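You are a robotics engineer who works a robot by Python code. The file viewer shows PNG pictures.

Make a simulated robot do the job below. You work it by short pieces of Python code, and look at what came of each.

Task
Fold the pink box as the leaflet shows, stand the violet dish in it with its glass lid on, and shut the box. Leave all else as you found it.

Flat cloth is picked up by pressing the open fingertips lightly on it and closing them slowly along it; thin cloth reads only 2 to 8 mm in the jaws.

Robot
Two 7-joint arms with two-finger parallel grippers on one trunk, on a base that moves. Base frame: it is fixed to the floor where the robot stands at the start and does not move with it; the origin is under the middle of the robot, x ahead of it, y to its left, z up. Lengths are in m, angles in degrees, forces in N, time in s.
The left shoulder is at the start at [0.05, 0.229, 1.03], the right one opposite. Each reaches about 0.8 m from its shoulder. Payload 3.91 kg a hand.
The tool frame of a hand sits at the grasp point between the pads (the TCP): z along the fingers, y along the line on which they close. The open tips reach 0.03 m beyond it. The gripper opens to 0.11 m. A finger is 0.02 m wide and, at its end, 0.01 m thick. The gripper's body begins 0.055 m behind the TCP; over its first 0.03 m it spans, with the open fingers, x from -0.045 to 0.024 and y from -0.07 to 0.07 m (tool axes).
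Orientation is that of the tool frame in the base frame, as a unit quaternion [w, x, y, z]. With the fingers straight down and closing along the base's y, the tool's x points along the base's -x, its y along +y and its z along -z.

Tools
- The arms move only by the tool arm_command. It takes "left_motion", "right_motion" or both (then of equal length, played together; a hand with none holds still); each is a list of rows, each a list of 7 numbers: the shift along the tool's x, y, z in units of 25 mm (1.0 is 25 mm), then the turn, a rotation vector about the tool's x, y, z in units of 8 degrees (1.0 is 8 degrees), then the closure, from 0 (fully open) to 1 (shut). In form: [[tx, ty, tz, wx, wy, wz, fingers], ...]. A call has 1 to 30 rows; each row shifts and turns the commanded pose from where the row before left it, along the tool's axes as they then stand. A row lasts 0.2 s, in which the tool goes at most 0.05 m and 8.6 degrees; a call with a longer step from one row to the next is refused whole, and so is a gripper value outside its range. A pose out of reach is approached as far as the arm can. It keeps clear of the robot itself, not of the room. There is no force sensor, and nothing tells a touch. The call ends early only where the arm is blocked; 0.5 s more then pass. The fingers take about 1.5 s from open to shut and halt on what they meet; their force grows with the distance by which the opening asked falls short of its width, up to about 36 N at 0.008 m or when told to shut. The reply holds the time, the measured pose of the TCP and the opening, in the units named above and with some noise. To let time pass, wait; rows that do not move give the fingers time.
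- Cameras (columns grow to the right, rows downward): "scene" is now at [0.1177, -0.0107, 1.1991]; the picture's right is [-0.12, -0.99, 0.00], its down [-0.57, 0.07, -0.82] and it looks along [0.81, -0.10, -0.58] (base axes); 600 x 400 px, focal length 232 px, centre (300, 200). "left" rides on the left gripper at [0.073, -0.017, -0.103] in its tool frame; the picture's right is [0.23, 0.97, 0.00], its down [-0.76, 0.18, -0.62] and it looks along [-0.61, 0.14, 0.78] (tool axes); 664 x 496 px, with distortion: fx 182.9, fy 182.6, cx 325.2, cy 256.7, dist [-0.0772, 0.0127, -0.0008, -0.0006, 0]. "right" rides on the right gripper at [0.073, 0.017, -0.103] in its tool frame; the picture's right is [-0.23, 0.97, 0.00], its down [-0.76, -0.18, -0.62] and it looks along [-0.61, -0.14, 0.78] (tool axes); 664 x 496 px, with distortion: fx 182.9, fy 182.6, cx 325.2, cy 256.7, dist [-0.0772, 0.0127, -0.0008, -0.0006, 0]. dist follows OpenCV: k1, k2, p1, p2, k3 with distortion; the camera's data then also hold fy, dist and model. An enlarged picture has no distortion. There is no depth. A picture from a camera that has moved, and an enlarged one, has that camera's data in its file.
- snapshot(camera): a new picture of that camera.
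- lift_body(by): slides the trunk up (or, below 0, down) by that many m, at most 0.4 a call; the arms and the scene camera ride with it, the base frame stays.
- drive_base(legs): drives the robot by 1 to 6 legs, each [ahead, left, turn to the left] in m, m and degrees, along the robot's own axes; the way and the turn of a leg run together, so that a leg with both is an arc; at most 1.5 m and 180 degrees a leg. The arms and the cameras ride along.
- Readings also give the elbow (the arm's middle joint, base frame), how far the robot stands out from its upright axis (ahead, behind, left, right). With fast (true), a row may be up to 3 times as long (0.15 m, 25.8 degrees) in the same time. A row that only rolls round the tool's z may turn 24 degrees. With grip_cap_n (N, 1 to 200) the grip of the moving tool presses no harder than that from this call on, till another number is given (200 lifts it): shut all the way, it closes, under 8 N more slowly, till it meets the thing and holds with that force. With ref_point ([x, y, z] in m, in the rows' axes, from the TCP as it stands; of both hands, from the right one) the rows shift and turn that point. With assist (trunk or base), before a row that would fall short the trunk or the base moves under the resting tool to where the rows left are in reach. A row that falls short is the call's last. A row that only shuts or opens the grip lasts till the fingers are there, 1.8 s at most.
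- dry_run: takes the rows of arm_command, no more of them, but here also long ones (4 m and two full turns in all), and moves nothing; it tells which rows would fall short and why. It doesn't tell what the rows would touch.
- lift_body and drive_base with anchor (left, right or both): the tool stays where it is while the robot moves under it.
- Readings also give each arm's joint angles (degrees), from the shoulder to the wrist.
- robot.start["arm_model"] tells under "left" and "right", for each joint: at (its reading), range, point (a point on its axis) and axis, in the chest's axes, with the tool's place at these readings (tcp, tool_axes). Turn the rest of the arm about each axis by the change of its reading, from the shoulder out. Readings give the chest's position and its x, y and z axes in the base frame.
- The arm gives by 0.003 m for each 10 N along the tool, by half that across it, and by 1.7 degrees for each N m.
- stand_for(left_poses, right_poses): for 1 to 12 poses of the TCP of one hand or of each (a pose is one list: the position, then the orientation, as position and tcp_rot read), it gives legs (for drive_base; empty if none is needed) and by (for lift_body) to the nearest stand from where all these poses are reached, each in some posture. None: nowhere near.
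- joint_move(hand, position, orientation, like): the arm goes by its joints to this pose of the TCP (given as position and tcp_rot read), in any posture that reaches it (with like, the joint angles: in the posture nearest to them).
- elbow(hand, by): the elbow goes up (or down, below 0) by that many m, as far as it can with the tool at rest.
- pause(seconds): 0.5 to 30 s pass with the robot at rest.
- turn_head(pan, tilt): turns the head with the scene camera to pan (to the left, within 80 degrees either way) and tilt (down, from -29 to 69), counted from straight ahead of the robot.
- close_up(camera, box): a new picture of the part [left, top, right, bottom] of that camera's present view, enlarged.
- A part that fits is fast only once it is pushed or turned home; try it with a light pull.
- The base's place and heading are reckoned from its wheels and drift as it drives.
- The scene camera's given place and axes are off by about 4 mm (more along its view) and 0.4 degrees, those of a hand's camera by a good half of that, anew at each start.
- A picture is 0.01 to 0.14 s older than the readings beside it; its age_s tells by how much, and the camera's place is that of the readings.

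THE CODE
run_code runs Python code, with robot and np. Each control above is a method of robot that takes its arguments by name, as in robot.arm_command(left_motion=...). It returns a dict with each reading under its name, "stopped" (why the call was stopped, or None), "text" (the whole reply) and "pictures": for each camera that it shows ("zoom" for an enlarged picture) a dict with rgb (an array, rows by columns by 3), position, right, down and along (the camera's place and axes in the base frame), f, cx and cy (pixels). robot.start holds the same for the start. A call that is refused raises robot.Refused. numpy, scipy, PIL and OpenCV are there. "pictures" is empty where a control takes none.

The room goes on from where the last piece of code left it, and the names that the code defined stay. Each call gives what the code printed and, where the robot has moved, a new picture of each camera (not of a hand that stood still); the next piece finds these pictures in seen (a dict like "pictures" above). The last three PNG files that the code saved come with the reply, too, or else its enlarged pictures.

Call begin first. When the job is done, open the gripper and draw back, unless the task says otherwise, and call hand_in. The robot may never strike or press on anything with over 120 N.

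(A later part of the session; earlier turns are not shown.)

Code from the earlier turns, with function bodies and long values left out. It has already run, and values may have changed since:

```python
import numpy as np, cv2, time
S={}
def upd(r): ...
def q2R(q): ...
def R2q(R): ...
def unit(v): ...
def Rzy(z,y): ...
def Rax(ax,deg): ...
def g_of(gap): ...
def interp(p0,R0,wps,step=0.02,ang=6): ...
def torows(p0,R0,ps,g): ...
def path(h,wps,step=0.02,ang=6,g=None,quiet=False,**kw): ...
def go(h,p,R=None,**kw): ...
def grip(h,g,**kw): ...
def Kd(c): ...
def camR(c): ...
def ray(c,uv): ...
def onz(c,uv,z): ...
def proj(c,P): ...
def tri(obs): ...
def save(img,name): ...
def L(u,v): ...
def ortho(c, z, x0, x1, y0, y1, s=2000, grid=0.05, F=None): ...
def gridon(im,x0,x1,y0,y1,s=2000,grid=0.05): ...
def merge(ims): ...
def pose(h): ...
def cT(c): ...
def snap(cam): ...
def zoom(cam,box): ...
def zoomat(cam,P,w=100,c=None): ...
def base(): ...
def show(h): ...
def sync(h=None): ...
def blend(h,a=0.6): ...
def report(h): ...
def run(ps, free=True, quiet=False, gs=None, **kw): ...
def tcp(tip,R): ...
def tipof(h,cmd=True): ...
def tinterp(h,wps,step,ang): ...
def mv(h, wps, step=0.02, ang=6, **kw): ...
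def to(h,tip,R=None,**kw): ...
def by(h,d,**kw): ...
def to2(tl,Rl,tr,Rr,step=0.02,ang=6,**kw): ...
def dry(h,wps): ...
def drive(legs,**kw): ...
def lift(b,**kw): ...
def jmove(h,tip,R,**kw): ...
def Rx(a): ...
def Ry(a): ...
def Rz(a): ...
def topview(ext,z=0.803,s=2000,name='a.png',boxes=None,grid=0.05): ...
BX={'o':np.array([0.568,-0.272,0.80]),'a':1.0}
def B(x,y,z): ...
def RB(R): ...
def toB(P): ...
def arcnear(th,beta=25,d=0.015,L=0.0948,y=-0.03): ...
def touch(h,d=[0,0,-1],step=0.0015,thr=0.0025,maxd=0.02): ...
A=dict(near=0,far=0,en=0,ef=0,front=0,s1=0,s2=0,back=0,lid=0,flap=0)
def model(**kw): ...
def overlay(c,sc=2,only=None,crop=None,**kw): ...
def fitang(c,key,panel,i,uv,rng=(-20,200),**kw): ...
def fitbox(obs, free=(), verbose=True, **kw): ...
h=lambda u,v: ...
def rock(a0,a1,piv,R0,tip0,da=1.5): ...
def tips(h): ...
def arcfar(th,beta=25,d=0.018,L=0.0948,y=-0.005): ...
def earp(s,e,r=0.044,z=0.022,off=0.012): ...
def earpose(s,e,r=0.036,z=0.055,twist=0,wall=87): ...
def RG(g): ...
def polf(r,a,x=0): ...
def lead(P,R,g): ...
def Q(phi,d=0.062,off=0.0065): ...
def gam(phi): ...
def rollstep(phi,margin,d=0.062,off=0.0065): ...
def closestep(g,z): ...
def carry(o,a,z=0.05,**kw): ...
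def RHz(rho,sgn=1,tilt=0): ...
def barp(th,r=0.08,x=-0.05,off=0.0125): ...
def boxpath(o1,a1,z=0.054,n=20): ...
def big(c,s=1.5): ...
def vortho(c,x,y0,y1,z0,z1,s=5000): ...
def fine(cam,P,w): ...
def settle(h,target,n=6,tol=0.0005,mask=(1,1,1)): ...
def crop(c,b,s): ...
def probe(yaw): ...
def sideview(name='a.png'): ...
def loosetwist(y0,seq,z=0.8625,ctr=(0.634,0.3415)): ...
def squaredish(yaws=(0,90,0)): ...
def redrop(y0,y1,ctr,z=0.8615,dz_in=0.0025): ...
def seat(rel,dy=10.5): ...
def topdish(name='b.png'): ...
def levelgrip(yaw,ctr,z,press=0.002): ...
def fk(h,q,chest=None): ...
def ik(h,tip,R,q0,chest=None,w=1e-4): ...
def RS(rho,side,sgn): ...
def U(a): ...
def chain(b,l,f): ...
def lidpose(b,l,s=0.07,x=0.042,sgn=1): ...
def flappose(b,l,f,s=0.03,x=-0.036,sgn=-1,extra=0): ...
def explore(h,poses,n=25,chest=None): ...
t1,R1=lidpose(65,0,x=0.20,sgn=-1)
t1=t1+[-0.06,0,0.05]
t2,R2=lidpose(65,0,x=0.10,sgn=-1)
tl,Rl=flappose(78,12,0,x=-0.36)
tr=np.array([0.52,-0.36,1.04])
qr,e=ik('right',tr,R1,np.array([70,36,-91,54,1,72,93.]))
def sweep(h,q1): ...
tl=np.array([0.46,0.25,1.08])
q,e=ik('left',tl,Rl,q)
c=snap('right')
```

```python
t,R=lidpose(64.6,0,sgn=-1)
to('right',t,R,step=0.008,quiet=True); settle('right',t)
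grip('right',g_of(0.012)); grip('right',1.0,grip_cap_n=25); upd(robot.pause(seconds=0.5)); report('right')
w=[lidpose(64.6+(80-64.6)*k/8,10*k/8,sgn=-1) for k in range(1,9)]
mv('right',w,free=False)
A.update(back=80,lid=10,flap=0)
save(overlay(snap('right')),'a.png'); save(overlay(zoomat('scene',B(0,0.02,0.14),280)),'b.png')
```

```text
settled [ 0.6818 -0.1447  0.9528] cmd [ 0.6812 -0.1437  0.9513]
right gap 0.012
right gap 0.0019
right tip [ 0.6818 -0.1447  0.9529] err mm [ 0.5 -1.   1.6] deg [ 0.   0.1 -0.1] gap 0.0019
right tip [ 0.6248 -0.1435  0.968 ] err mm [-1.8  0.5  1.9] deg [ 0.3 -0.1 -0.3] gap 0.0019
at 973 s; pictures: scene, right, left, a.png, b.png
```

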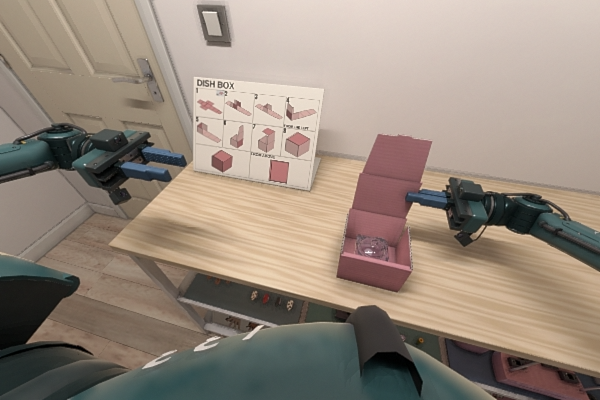

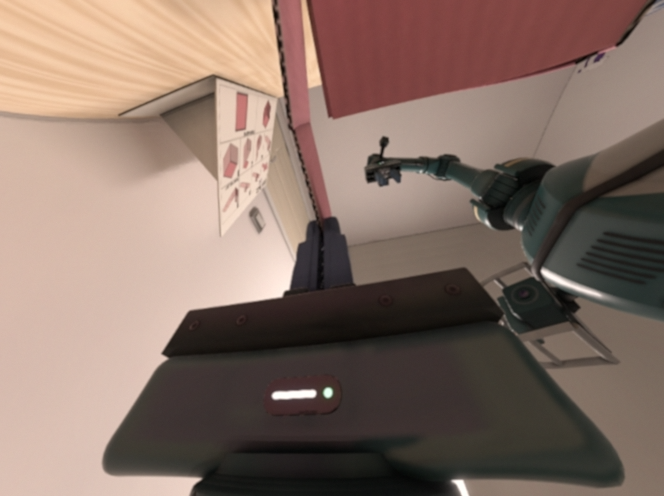

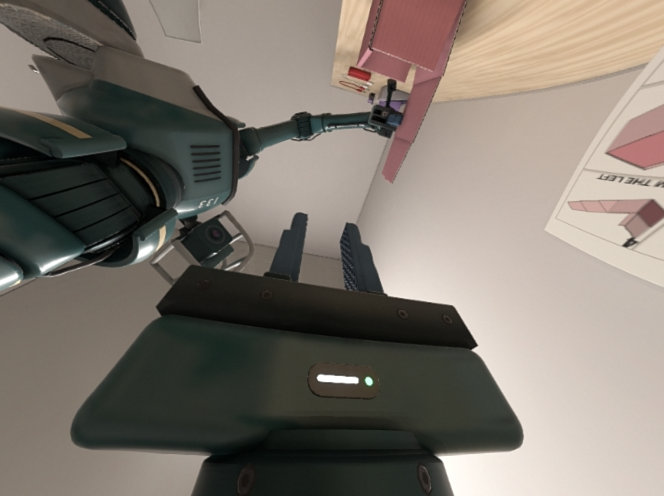

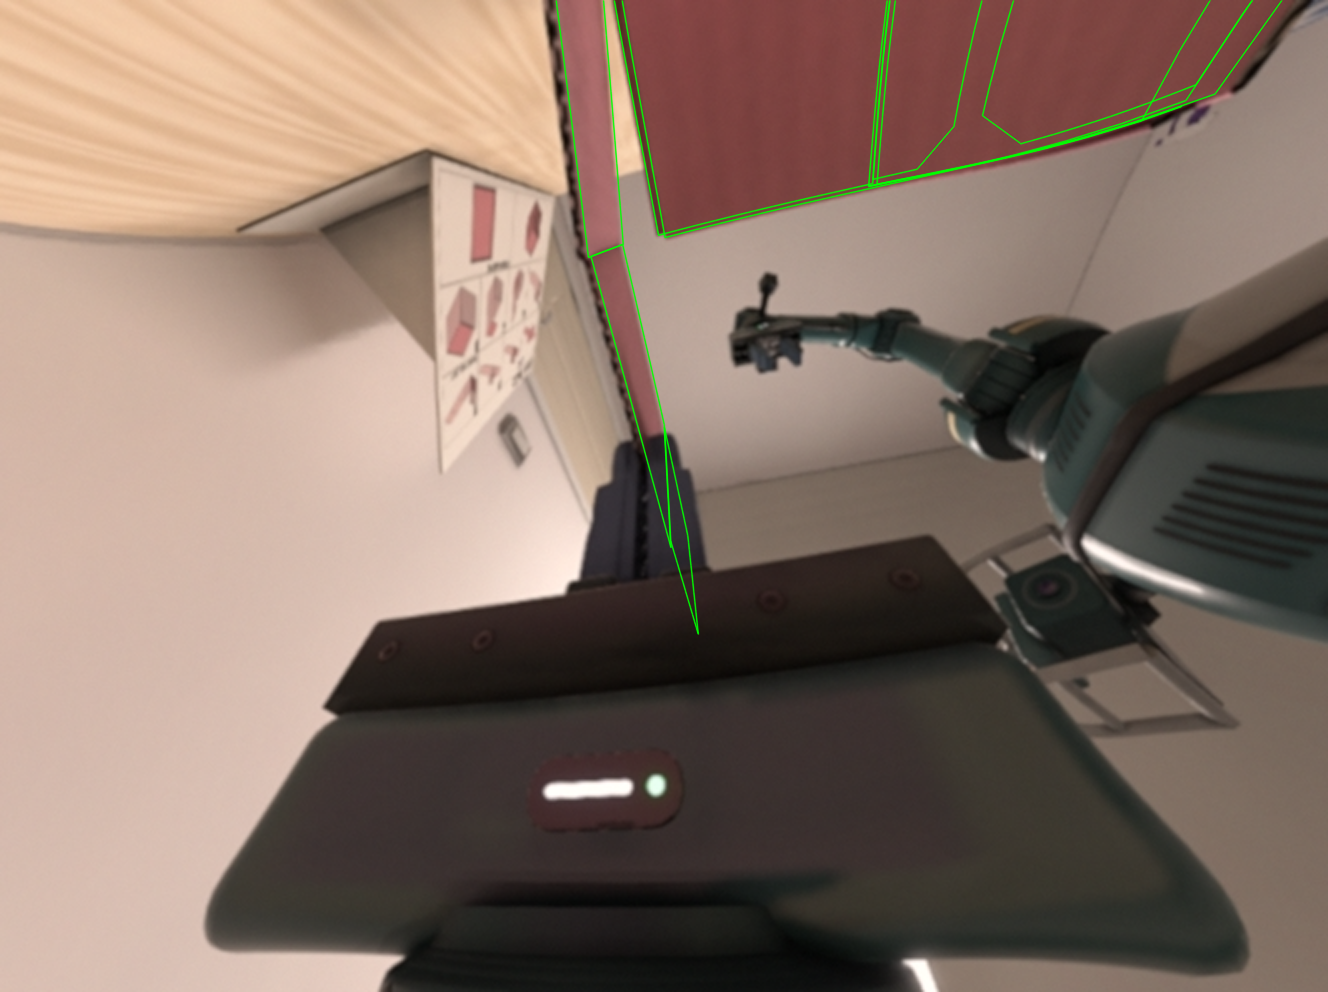

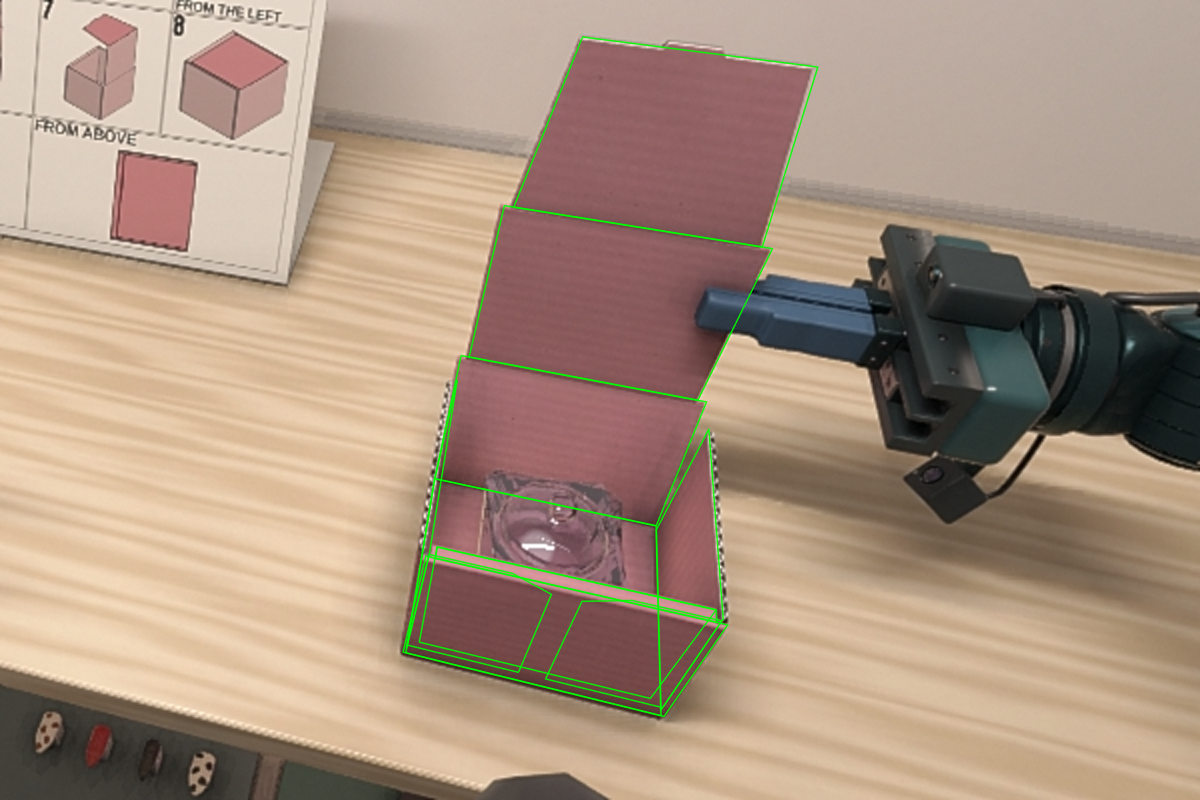

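```python
t0,R0_=flappose(80,10,0,s=0.035,x=-0.20); t1,_=flappose(80,10,0,s=0.035,x=-0.085)
r=dry('left',[(t0,R0_),(t1,R0_)])
mv('left',[(t0,R0_),(t1,R0_)],step=0.015); show('left')
save(overlay(snap('left')),'a.png')
```

```text
left every row is in reach
left tip [ 0.6289 -0.0153  1.0421] err mm [2.1 1.6 3.2] deg [ 0.1 -0.4 -0.1] gap 0.0301
left p [0.629  0.0147 1.0422] z [-0.0038 -1.     -0.0024] y [ 1.     -0.0039  0.0072] gap 0.0301 q [69.6, 42.9, -79.2, 84.8, -10.6, 49.3, 83.7] el [0.3889 0.388  1.072 ]
at 978 s; pictures: scene, right, left, a.png
```

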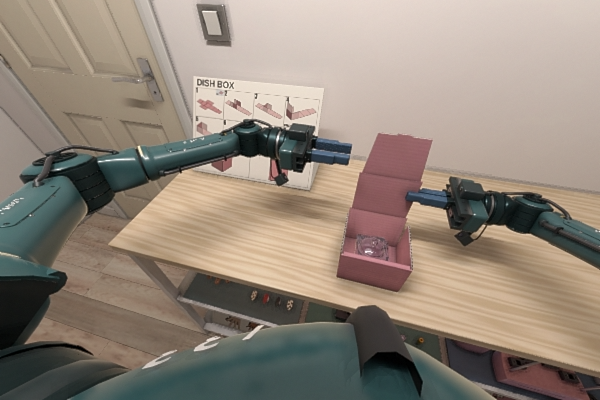

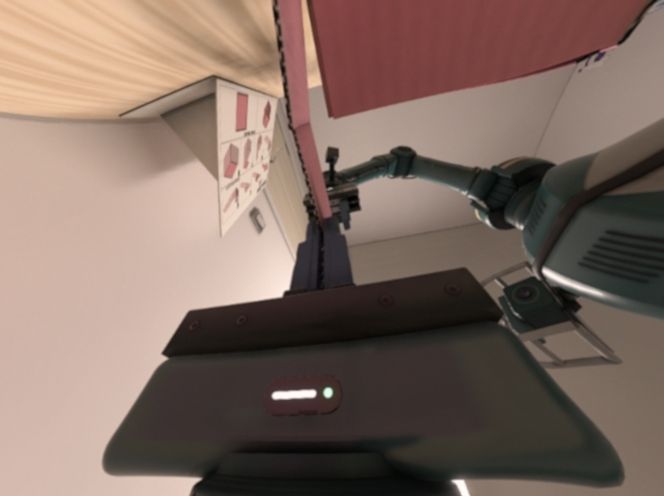

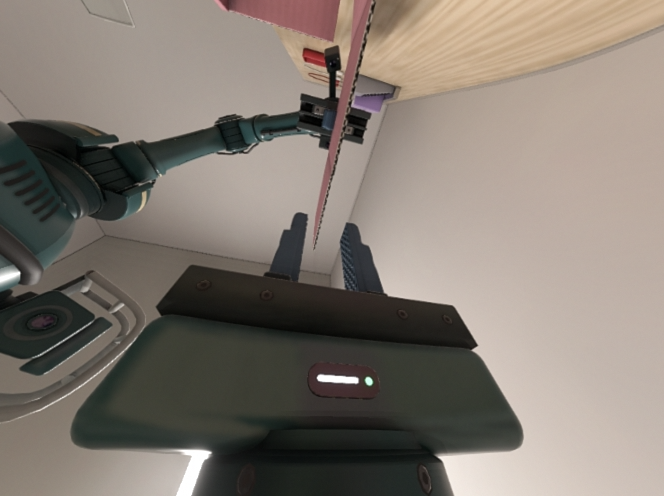

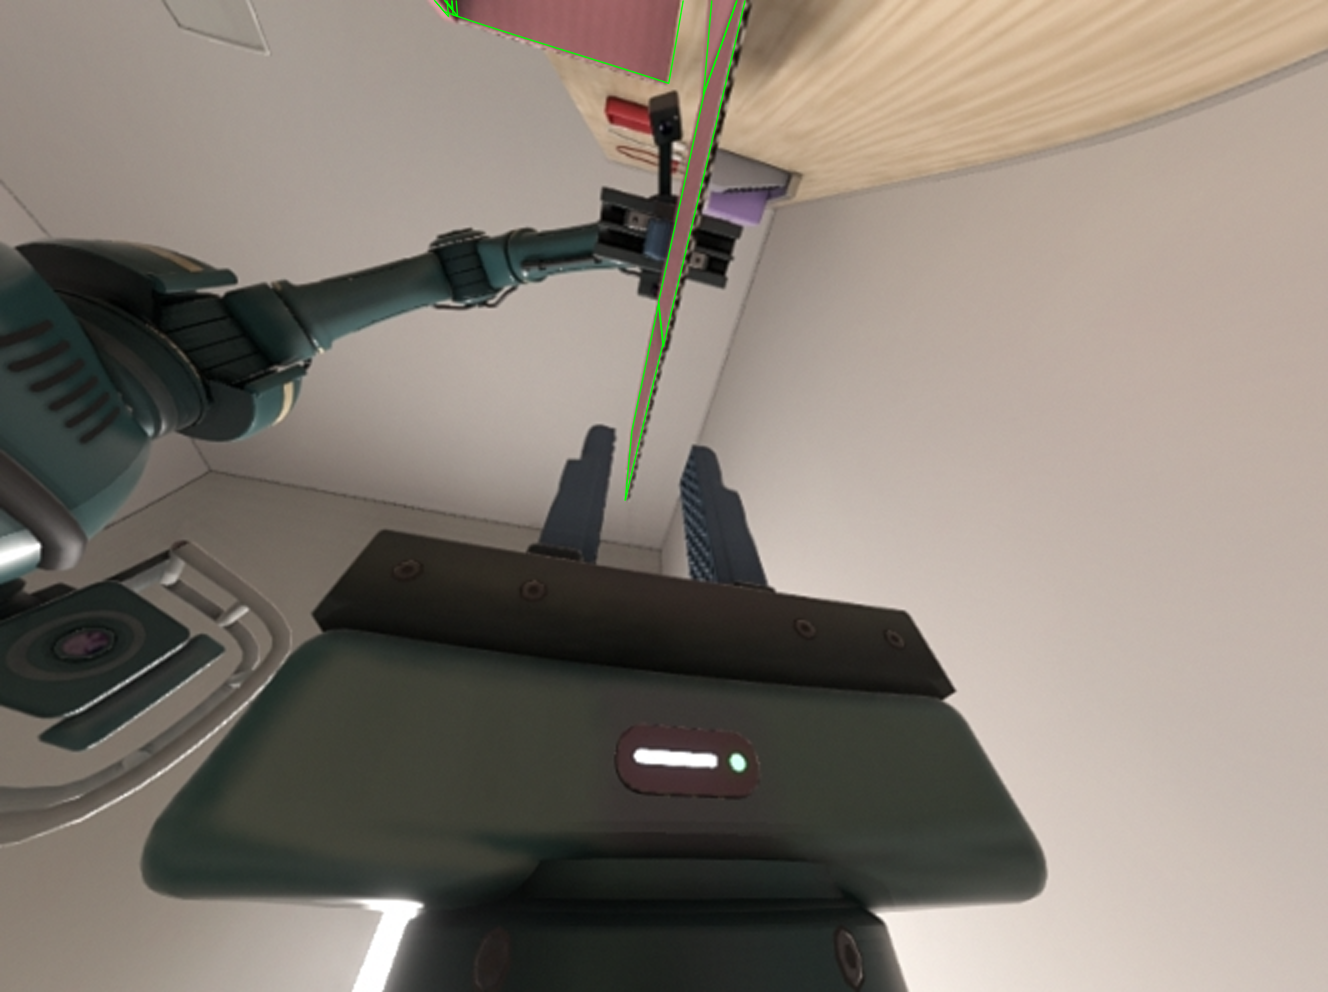

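```python
t,R=flappose(80,10,0,s=0.035,x=-0.034)
to('left',t,R,step=0.008,quiet=True); settle('left',t,tol=0.001)
grip('left',g_of(0.0065))
mv('left',[flappose(80,10,f,s=0.035,x=-0.034) for f in np.arange(5,46,5)],free=False); report('right')
a=overlay(zoomat('scene',B(0,0.02,0.16),280),flap=45,sc=1)
mv('left',[flappose(80,10,f,s=0.035,x=-0.034) for f in np.arange(50,93,4.2)],free=False); report('right')
A['flap']=90
b=overlay(zoomat('scene',B(0,0.02,0.16),280),sc=1)
save(np.hstack([a,b]),'b.png'); save(overlay(snap('left')),'a.png'); save(overlay(snap('right')),'c.png')
```

```text
settled [ 0.6261 -0.0671  1.0391] cmd [ 0.6267 -0.0682  1.039 ]
left gap 0.006
left tip [ 0.6011 -0.0691  1.0291] err mm [-0.9 -1.2  0.1] deg [-0.4 -0.4  0.1] gap 0.0063
right tip [ 0.6265 -0.1441  0.9676] err mm [ 0.  -0.1  1.5] deg [ 0.2 -0.2 -0.1] gap 0.0019
left tip [ 0.5906 -0.0686  1.0019] err mm [-1.2 -0.7 -1.1] deg [-0.4  0.   0.2] gap 0.0063
right tip [ 0.627  -0.1439  0.9675] err mm [0.5 0.1 1.5] deg [ 0.1  0.1 -0.2] gap 0.0019
at 986 s; pictures: scene, right, left, b.png, a.png, c.png
```

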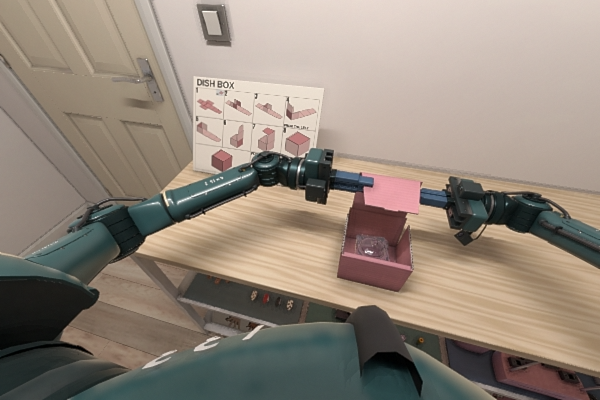

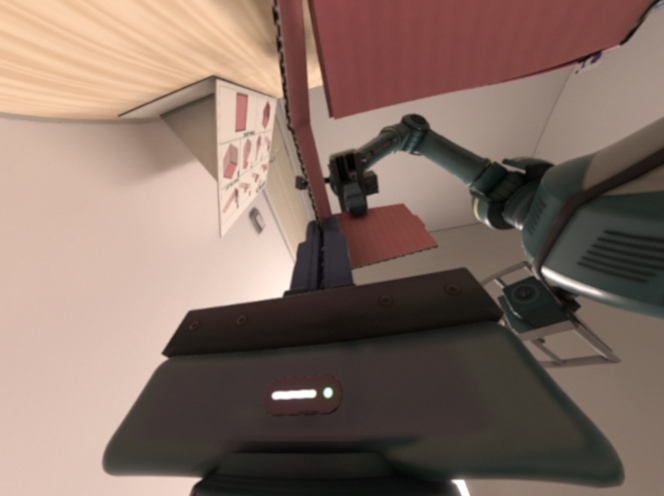

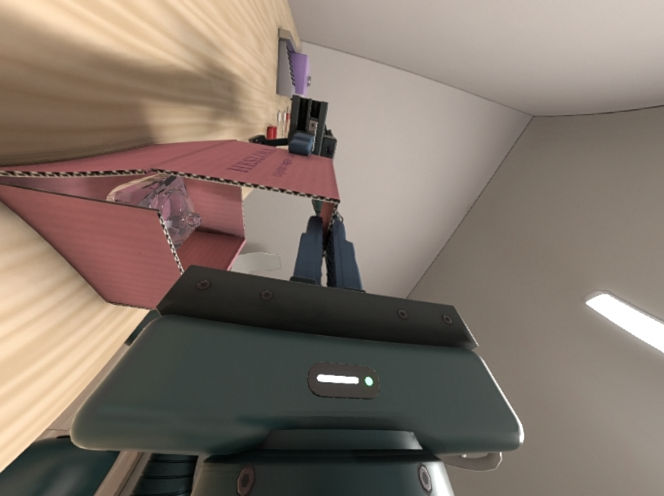

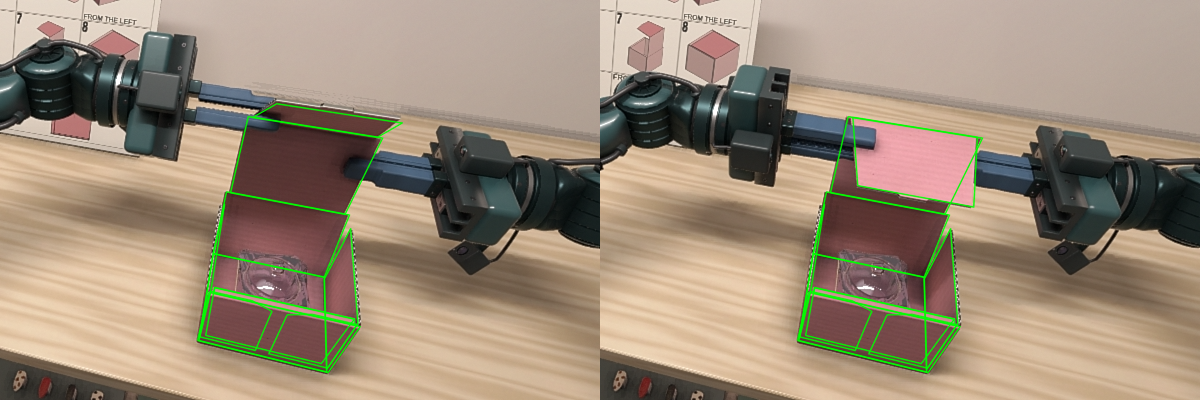

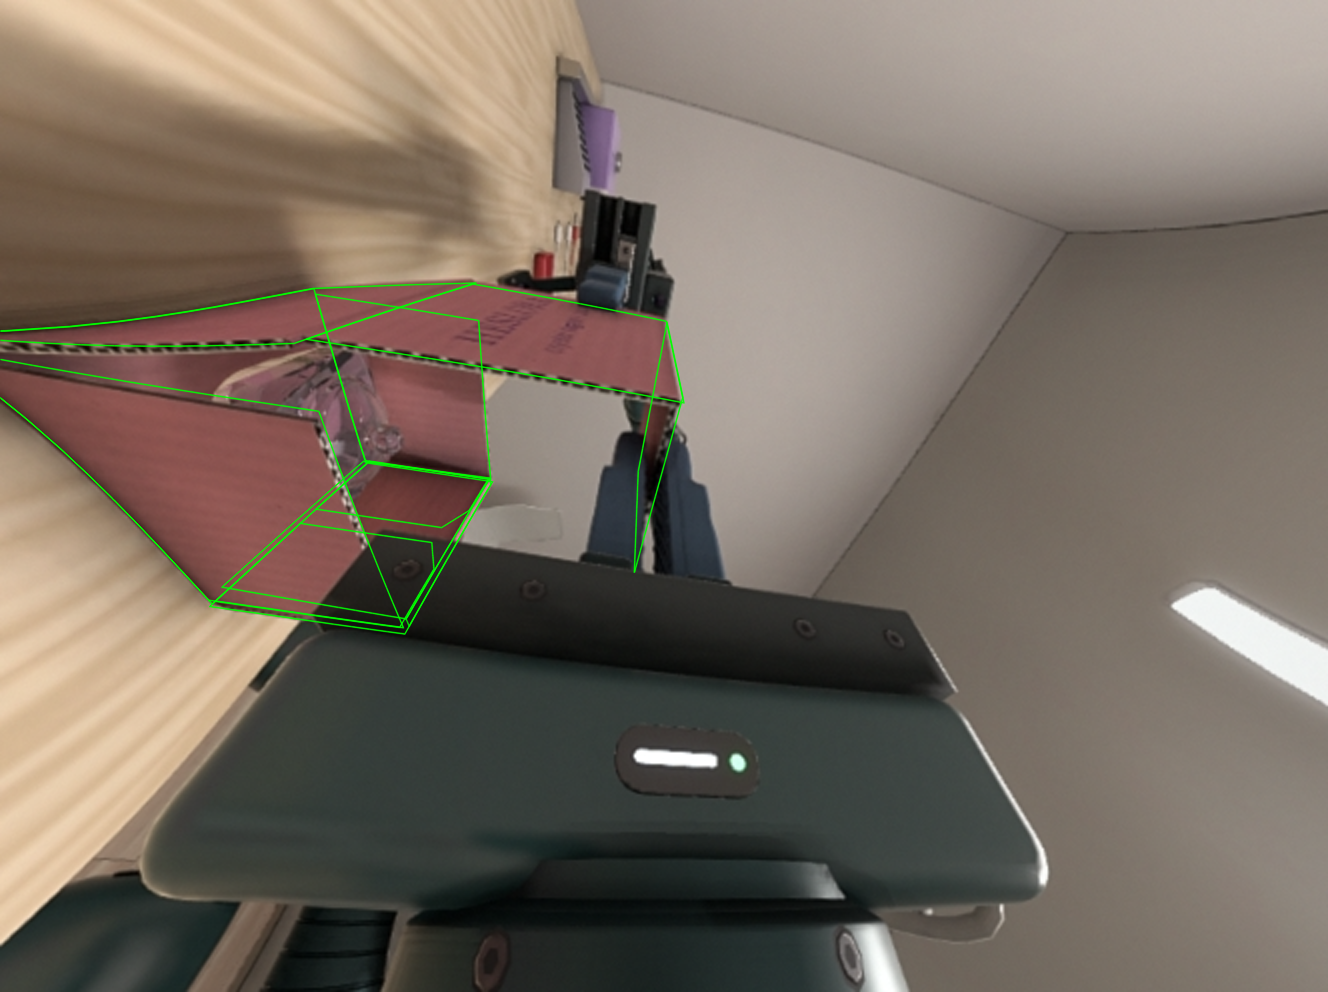

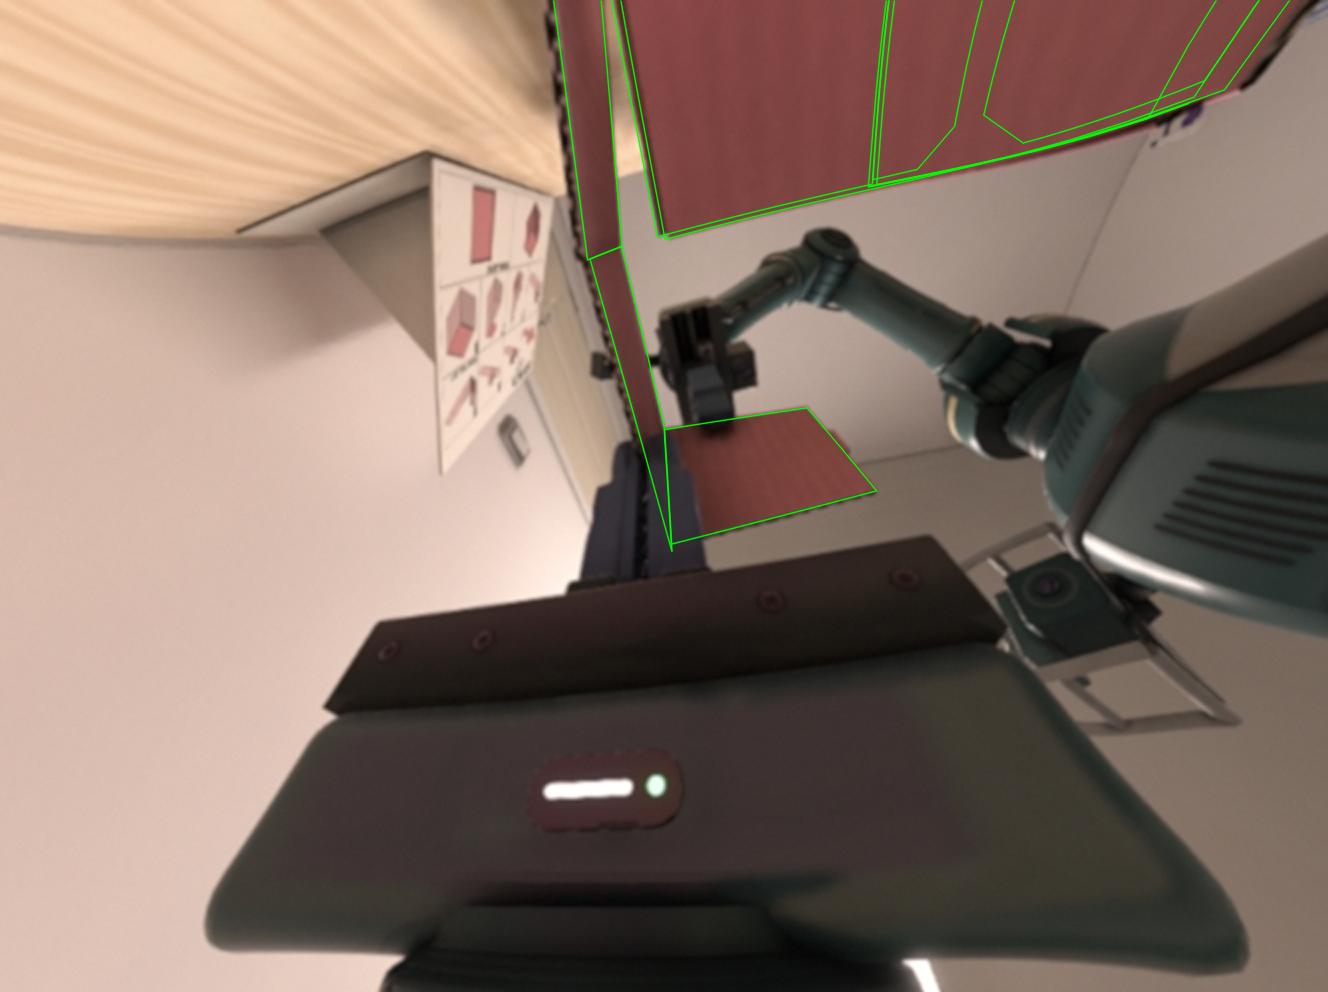

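```python
for i in range(3): upd(robot.pause(seconds=30))
grip('left',g_of(0.06)); upd(robot.pause(seconds=1))
c=snap('right'); save(overlay(c,flap=66),'a.png')
```

```text
left gap 0.0595
at 1078 s; pictures: scene, right, left, a.png
```

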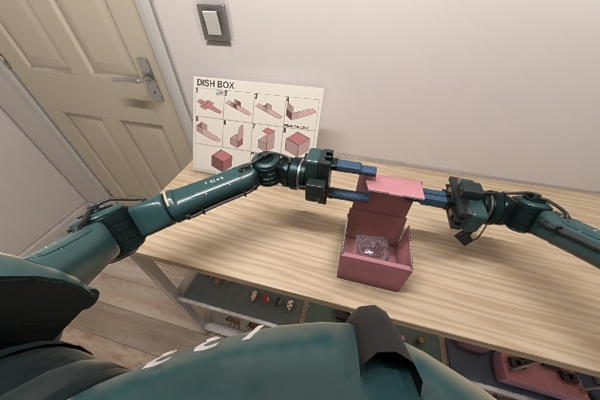

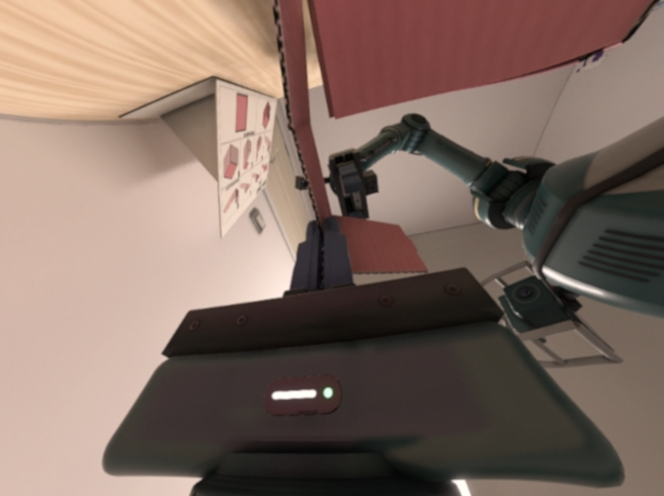

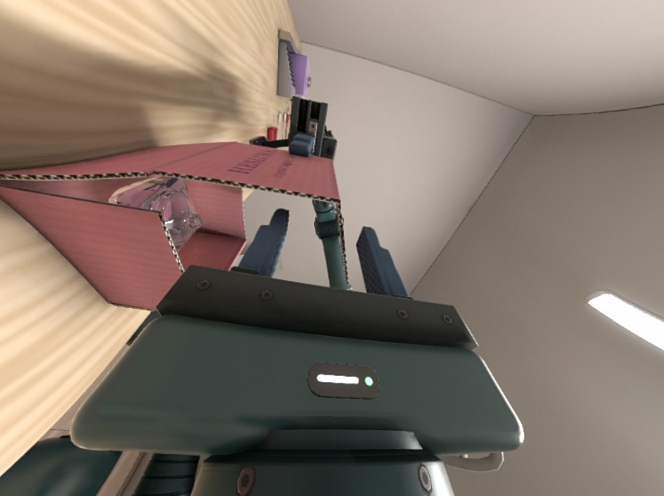

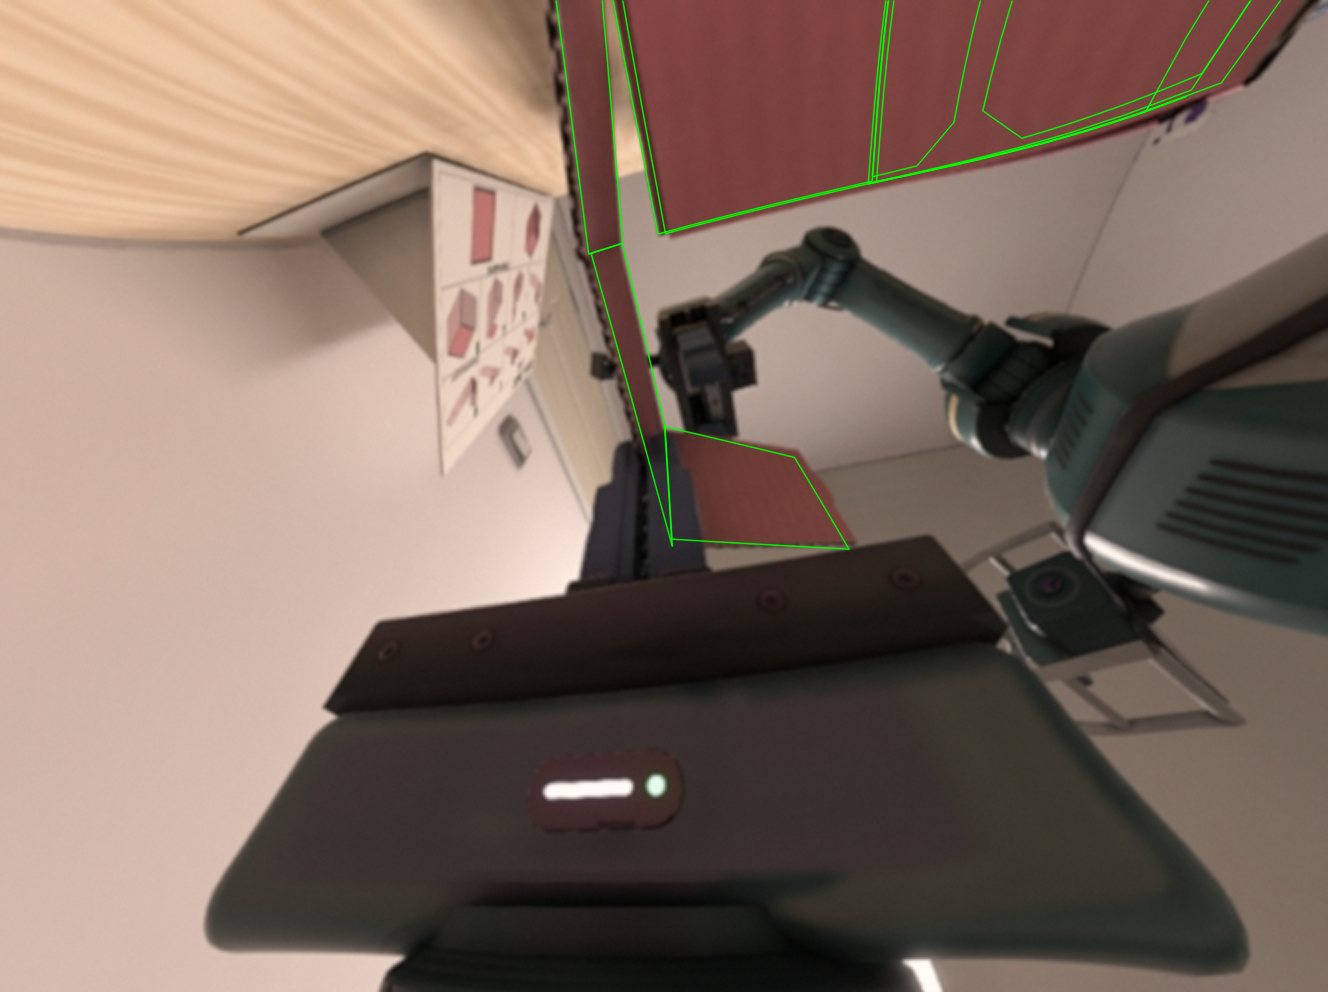

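```python
grip('left',g_of(0.0065))
mv('left',[flappose(80,10,f,s=0.035,x=-0.034) for f in (96,101,106,111)],free=False); report('right')
upd(robot.pause(seconds=1))
c1=zoomat('right',model(flap=100)['flap'].mean(0),220); save(overlay(c1,flap=109),'a.png')
upd(robot.pause(seconds=30))
grip('left',g_of(0.06)); upd(robot.pause(seconds=1))
c2=zoomat('right',model(flap=100)['flap'].mean(0),220); save(overlay(c2,flap=88),'b.png')
```

```text
left gap 0.0082
left tip [ 0.5943 -0.0687  0.9902] err mm [ 0.3 -0.8 -1.5] deg [-0.5 -0.1 -0.1] gap 0.0082
right tip [ 0.6269 -0.144   0.9674] err mm [ 0.4 -0.   1.4] deg [ 0.1  0.2 -0.1] gap 0.0019
left gap 0.0603
at 1113 s; pictures: scene, left, a.png, b.png
```

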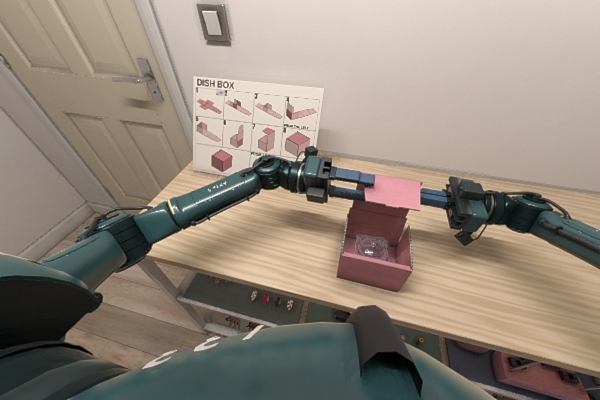

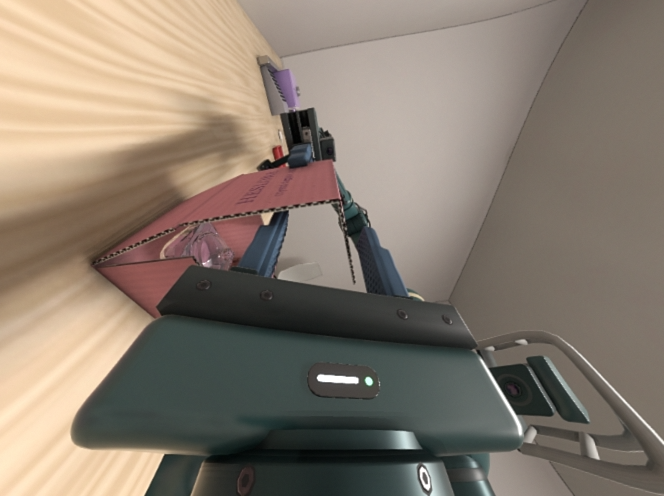

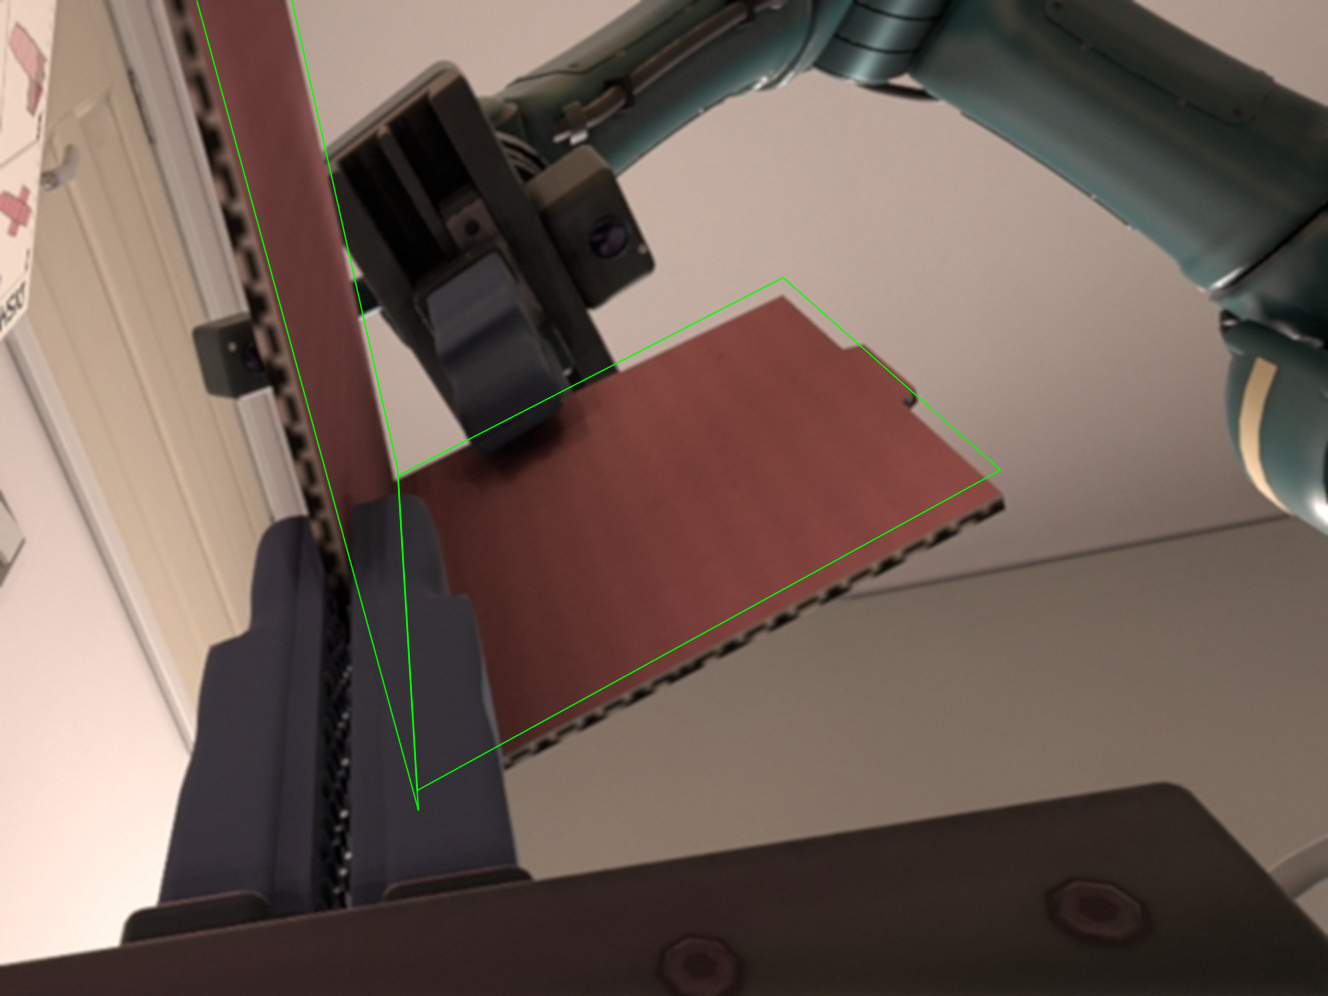

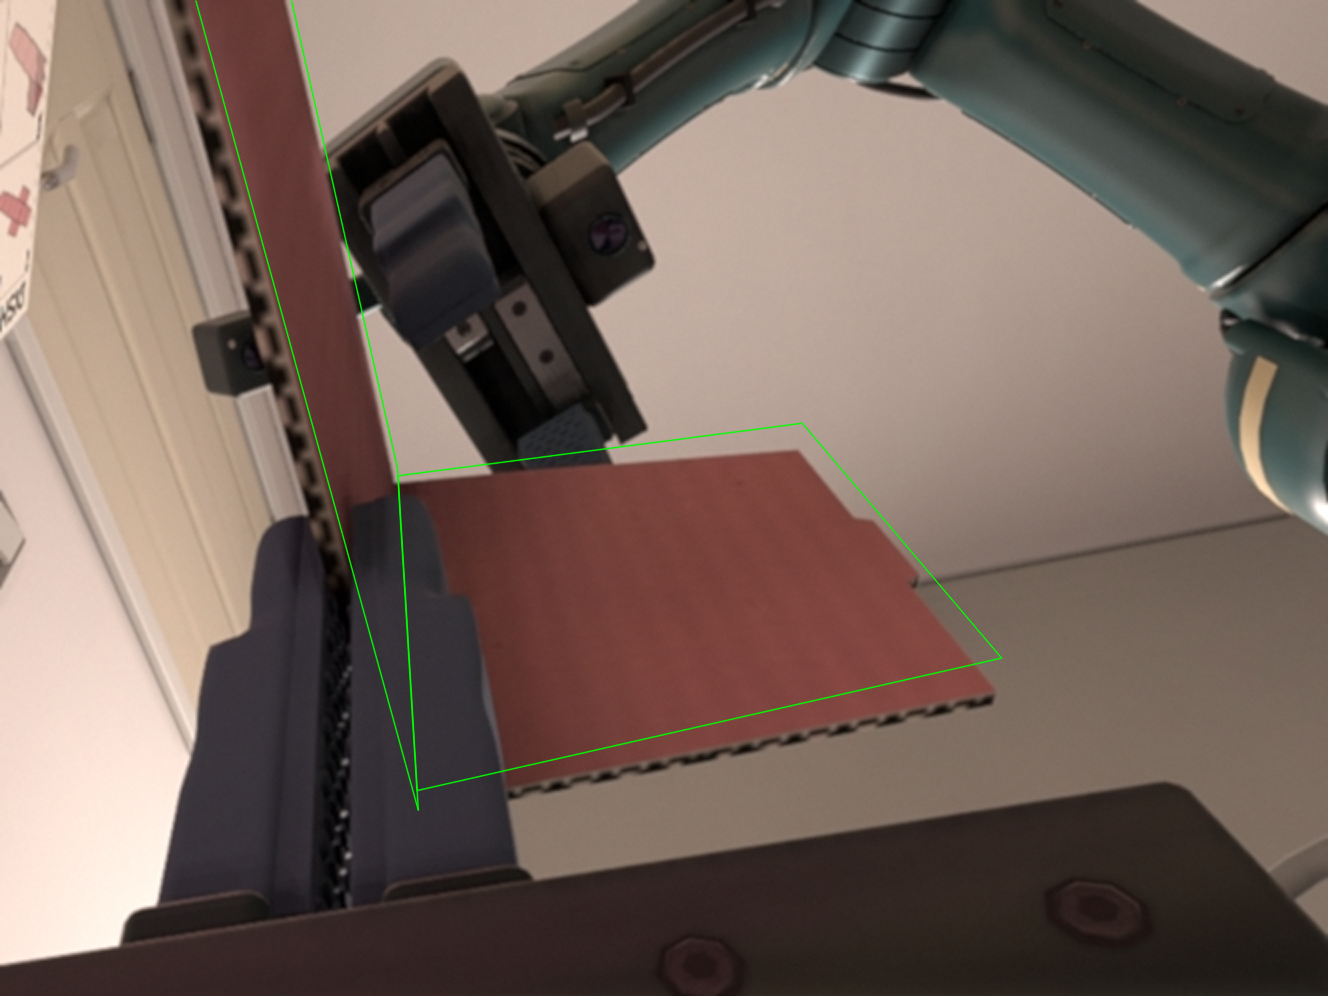

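```python
def side(c,uv,x,sc=2):
    o,d=ray(c,((uv[0]+0.5)/sc-0.5,(uv[1]+0.5)/sc-0.5)); o_=toB(o); d_=toB(o+d)-o_
    return (o_+d_*(x-o_[0])/d_[0])[1:]
def ang(a,b): v=b-a; return np.degrees(np.arctan2(v[1],v[0]))%360, np.linalg.norm(v)
for c,pts in ((c1,[(395,481),(783,296),(506,763),(1003,503)]),(c2,[(395,484),(798,451),(508,793),(993,698)])):
    k=side(c,pts[0],-0.057); t=side(c,pts[1],-0.046); n0=side(c,pts[2],0.0555); n1=side(c,pts[3],0.046)
    print(k,t,n0,n1,ang(k,t),ang(n0,n1))
print(chain(80,10,0), toB(tipof('right',False)), np.degrees(np.arctan2(*( (RB(np.eye(3)).T@(-pose('right')[1][:,0]))[[2,1]]))))
```

```text
[0.0771 0.2054] [-0.0114  0.1778] [0.0616 0.2029] [-0.0124  0.1793] (np.float64(197.29766701742938), np.float64(0.09269732136587538)) (np.float64(197.68061442499027), np.float64(0.07774173295097307))
[0.0772 0.2062] [-0.0156  0.2141] [0.0622 0.2094] [-0.0162  0.2154] (np.float64(175.14322236972157), np.float64(0.09320295697902203)) (np.float64(175.60631825912333), np.float64(0.07865316005227996))
(array([0.0762, 0.096 ]), array([0.0762, 0.204 ]), array([0.0762, 0.2995])) [0.042  0.0767 0.1674] 89.94782695839588
at 1113 s; pictures: none, as the robot has not moved
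```

```python
grip('left',g_of(0.0065))
mv('left',[flappose(80,10,f,s=0.035,x=-0.034) for f in (113,114.5)],free=False)
upd(robot.pause(seconds=1))
c1=zoomat('right',model(flap=100)['flap'].mean(0),220); save(overlay(c1,flap=109,only=['base']),'a.png')
upd(robot.pause(seconds=30))
grip('left',g_of(0.06)); upd(robot.pause(seconds=1))
c2=zoomat('right',model(flap=100)['flap'].mean(0),220); save(overlay(c2,flap=88,only=['base']),'b.png')
```

```text
left gap 0.006
left tip [ 0.5937 -0.0682  0.9884] err mm [-1.1 -0.3 -1.2] deg [-0.2 -0.1  0. ] gap 0.0059
left gap 0.0598
at 1148 s; pictures: scene, left, a.png, b.png
```

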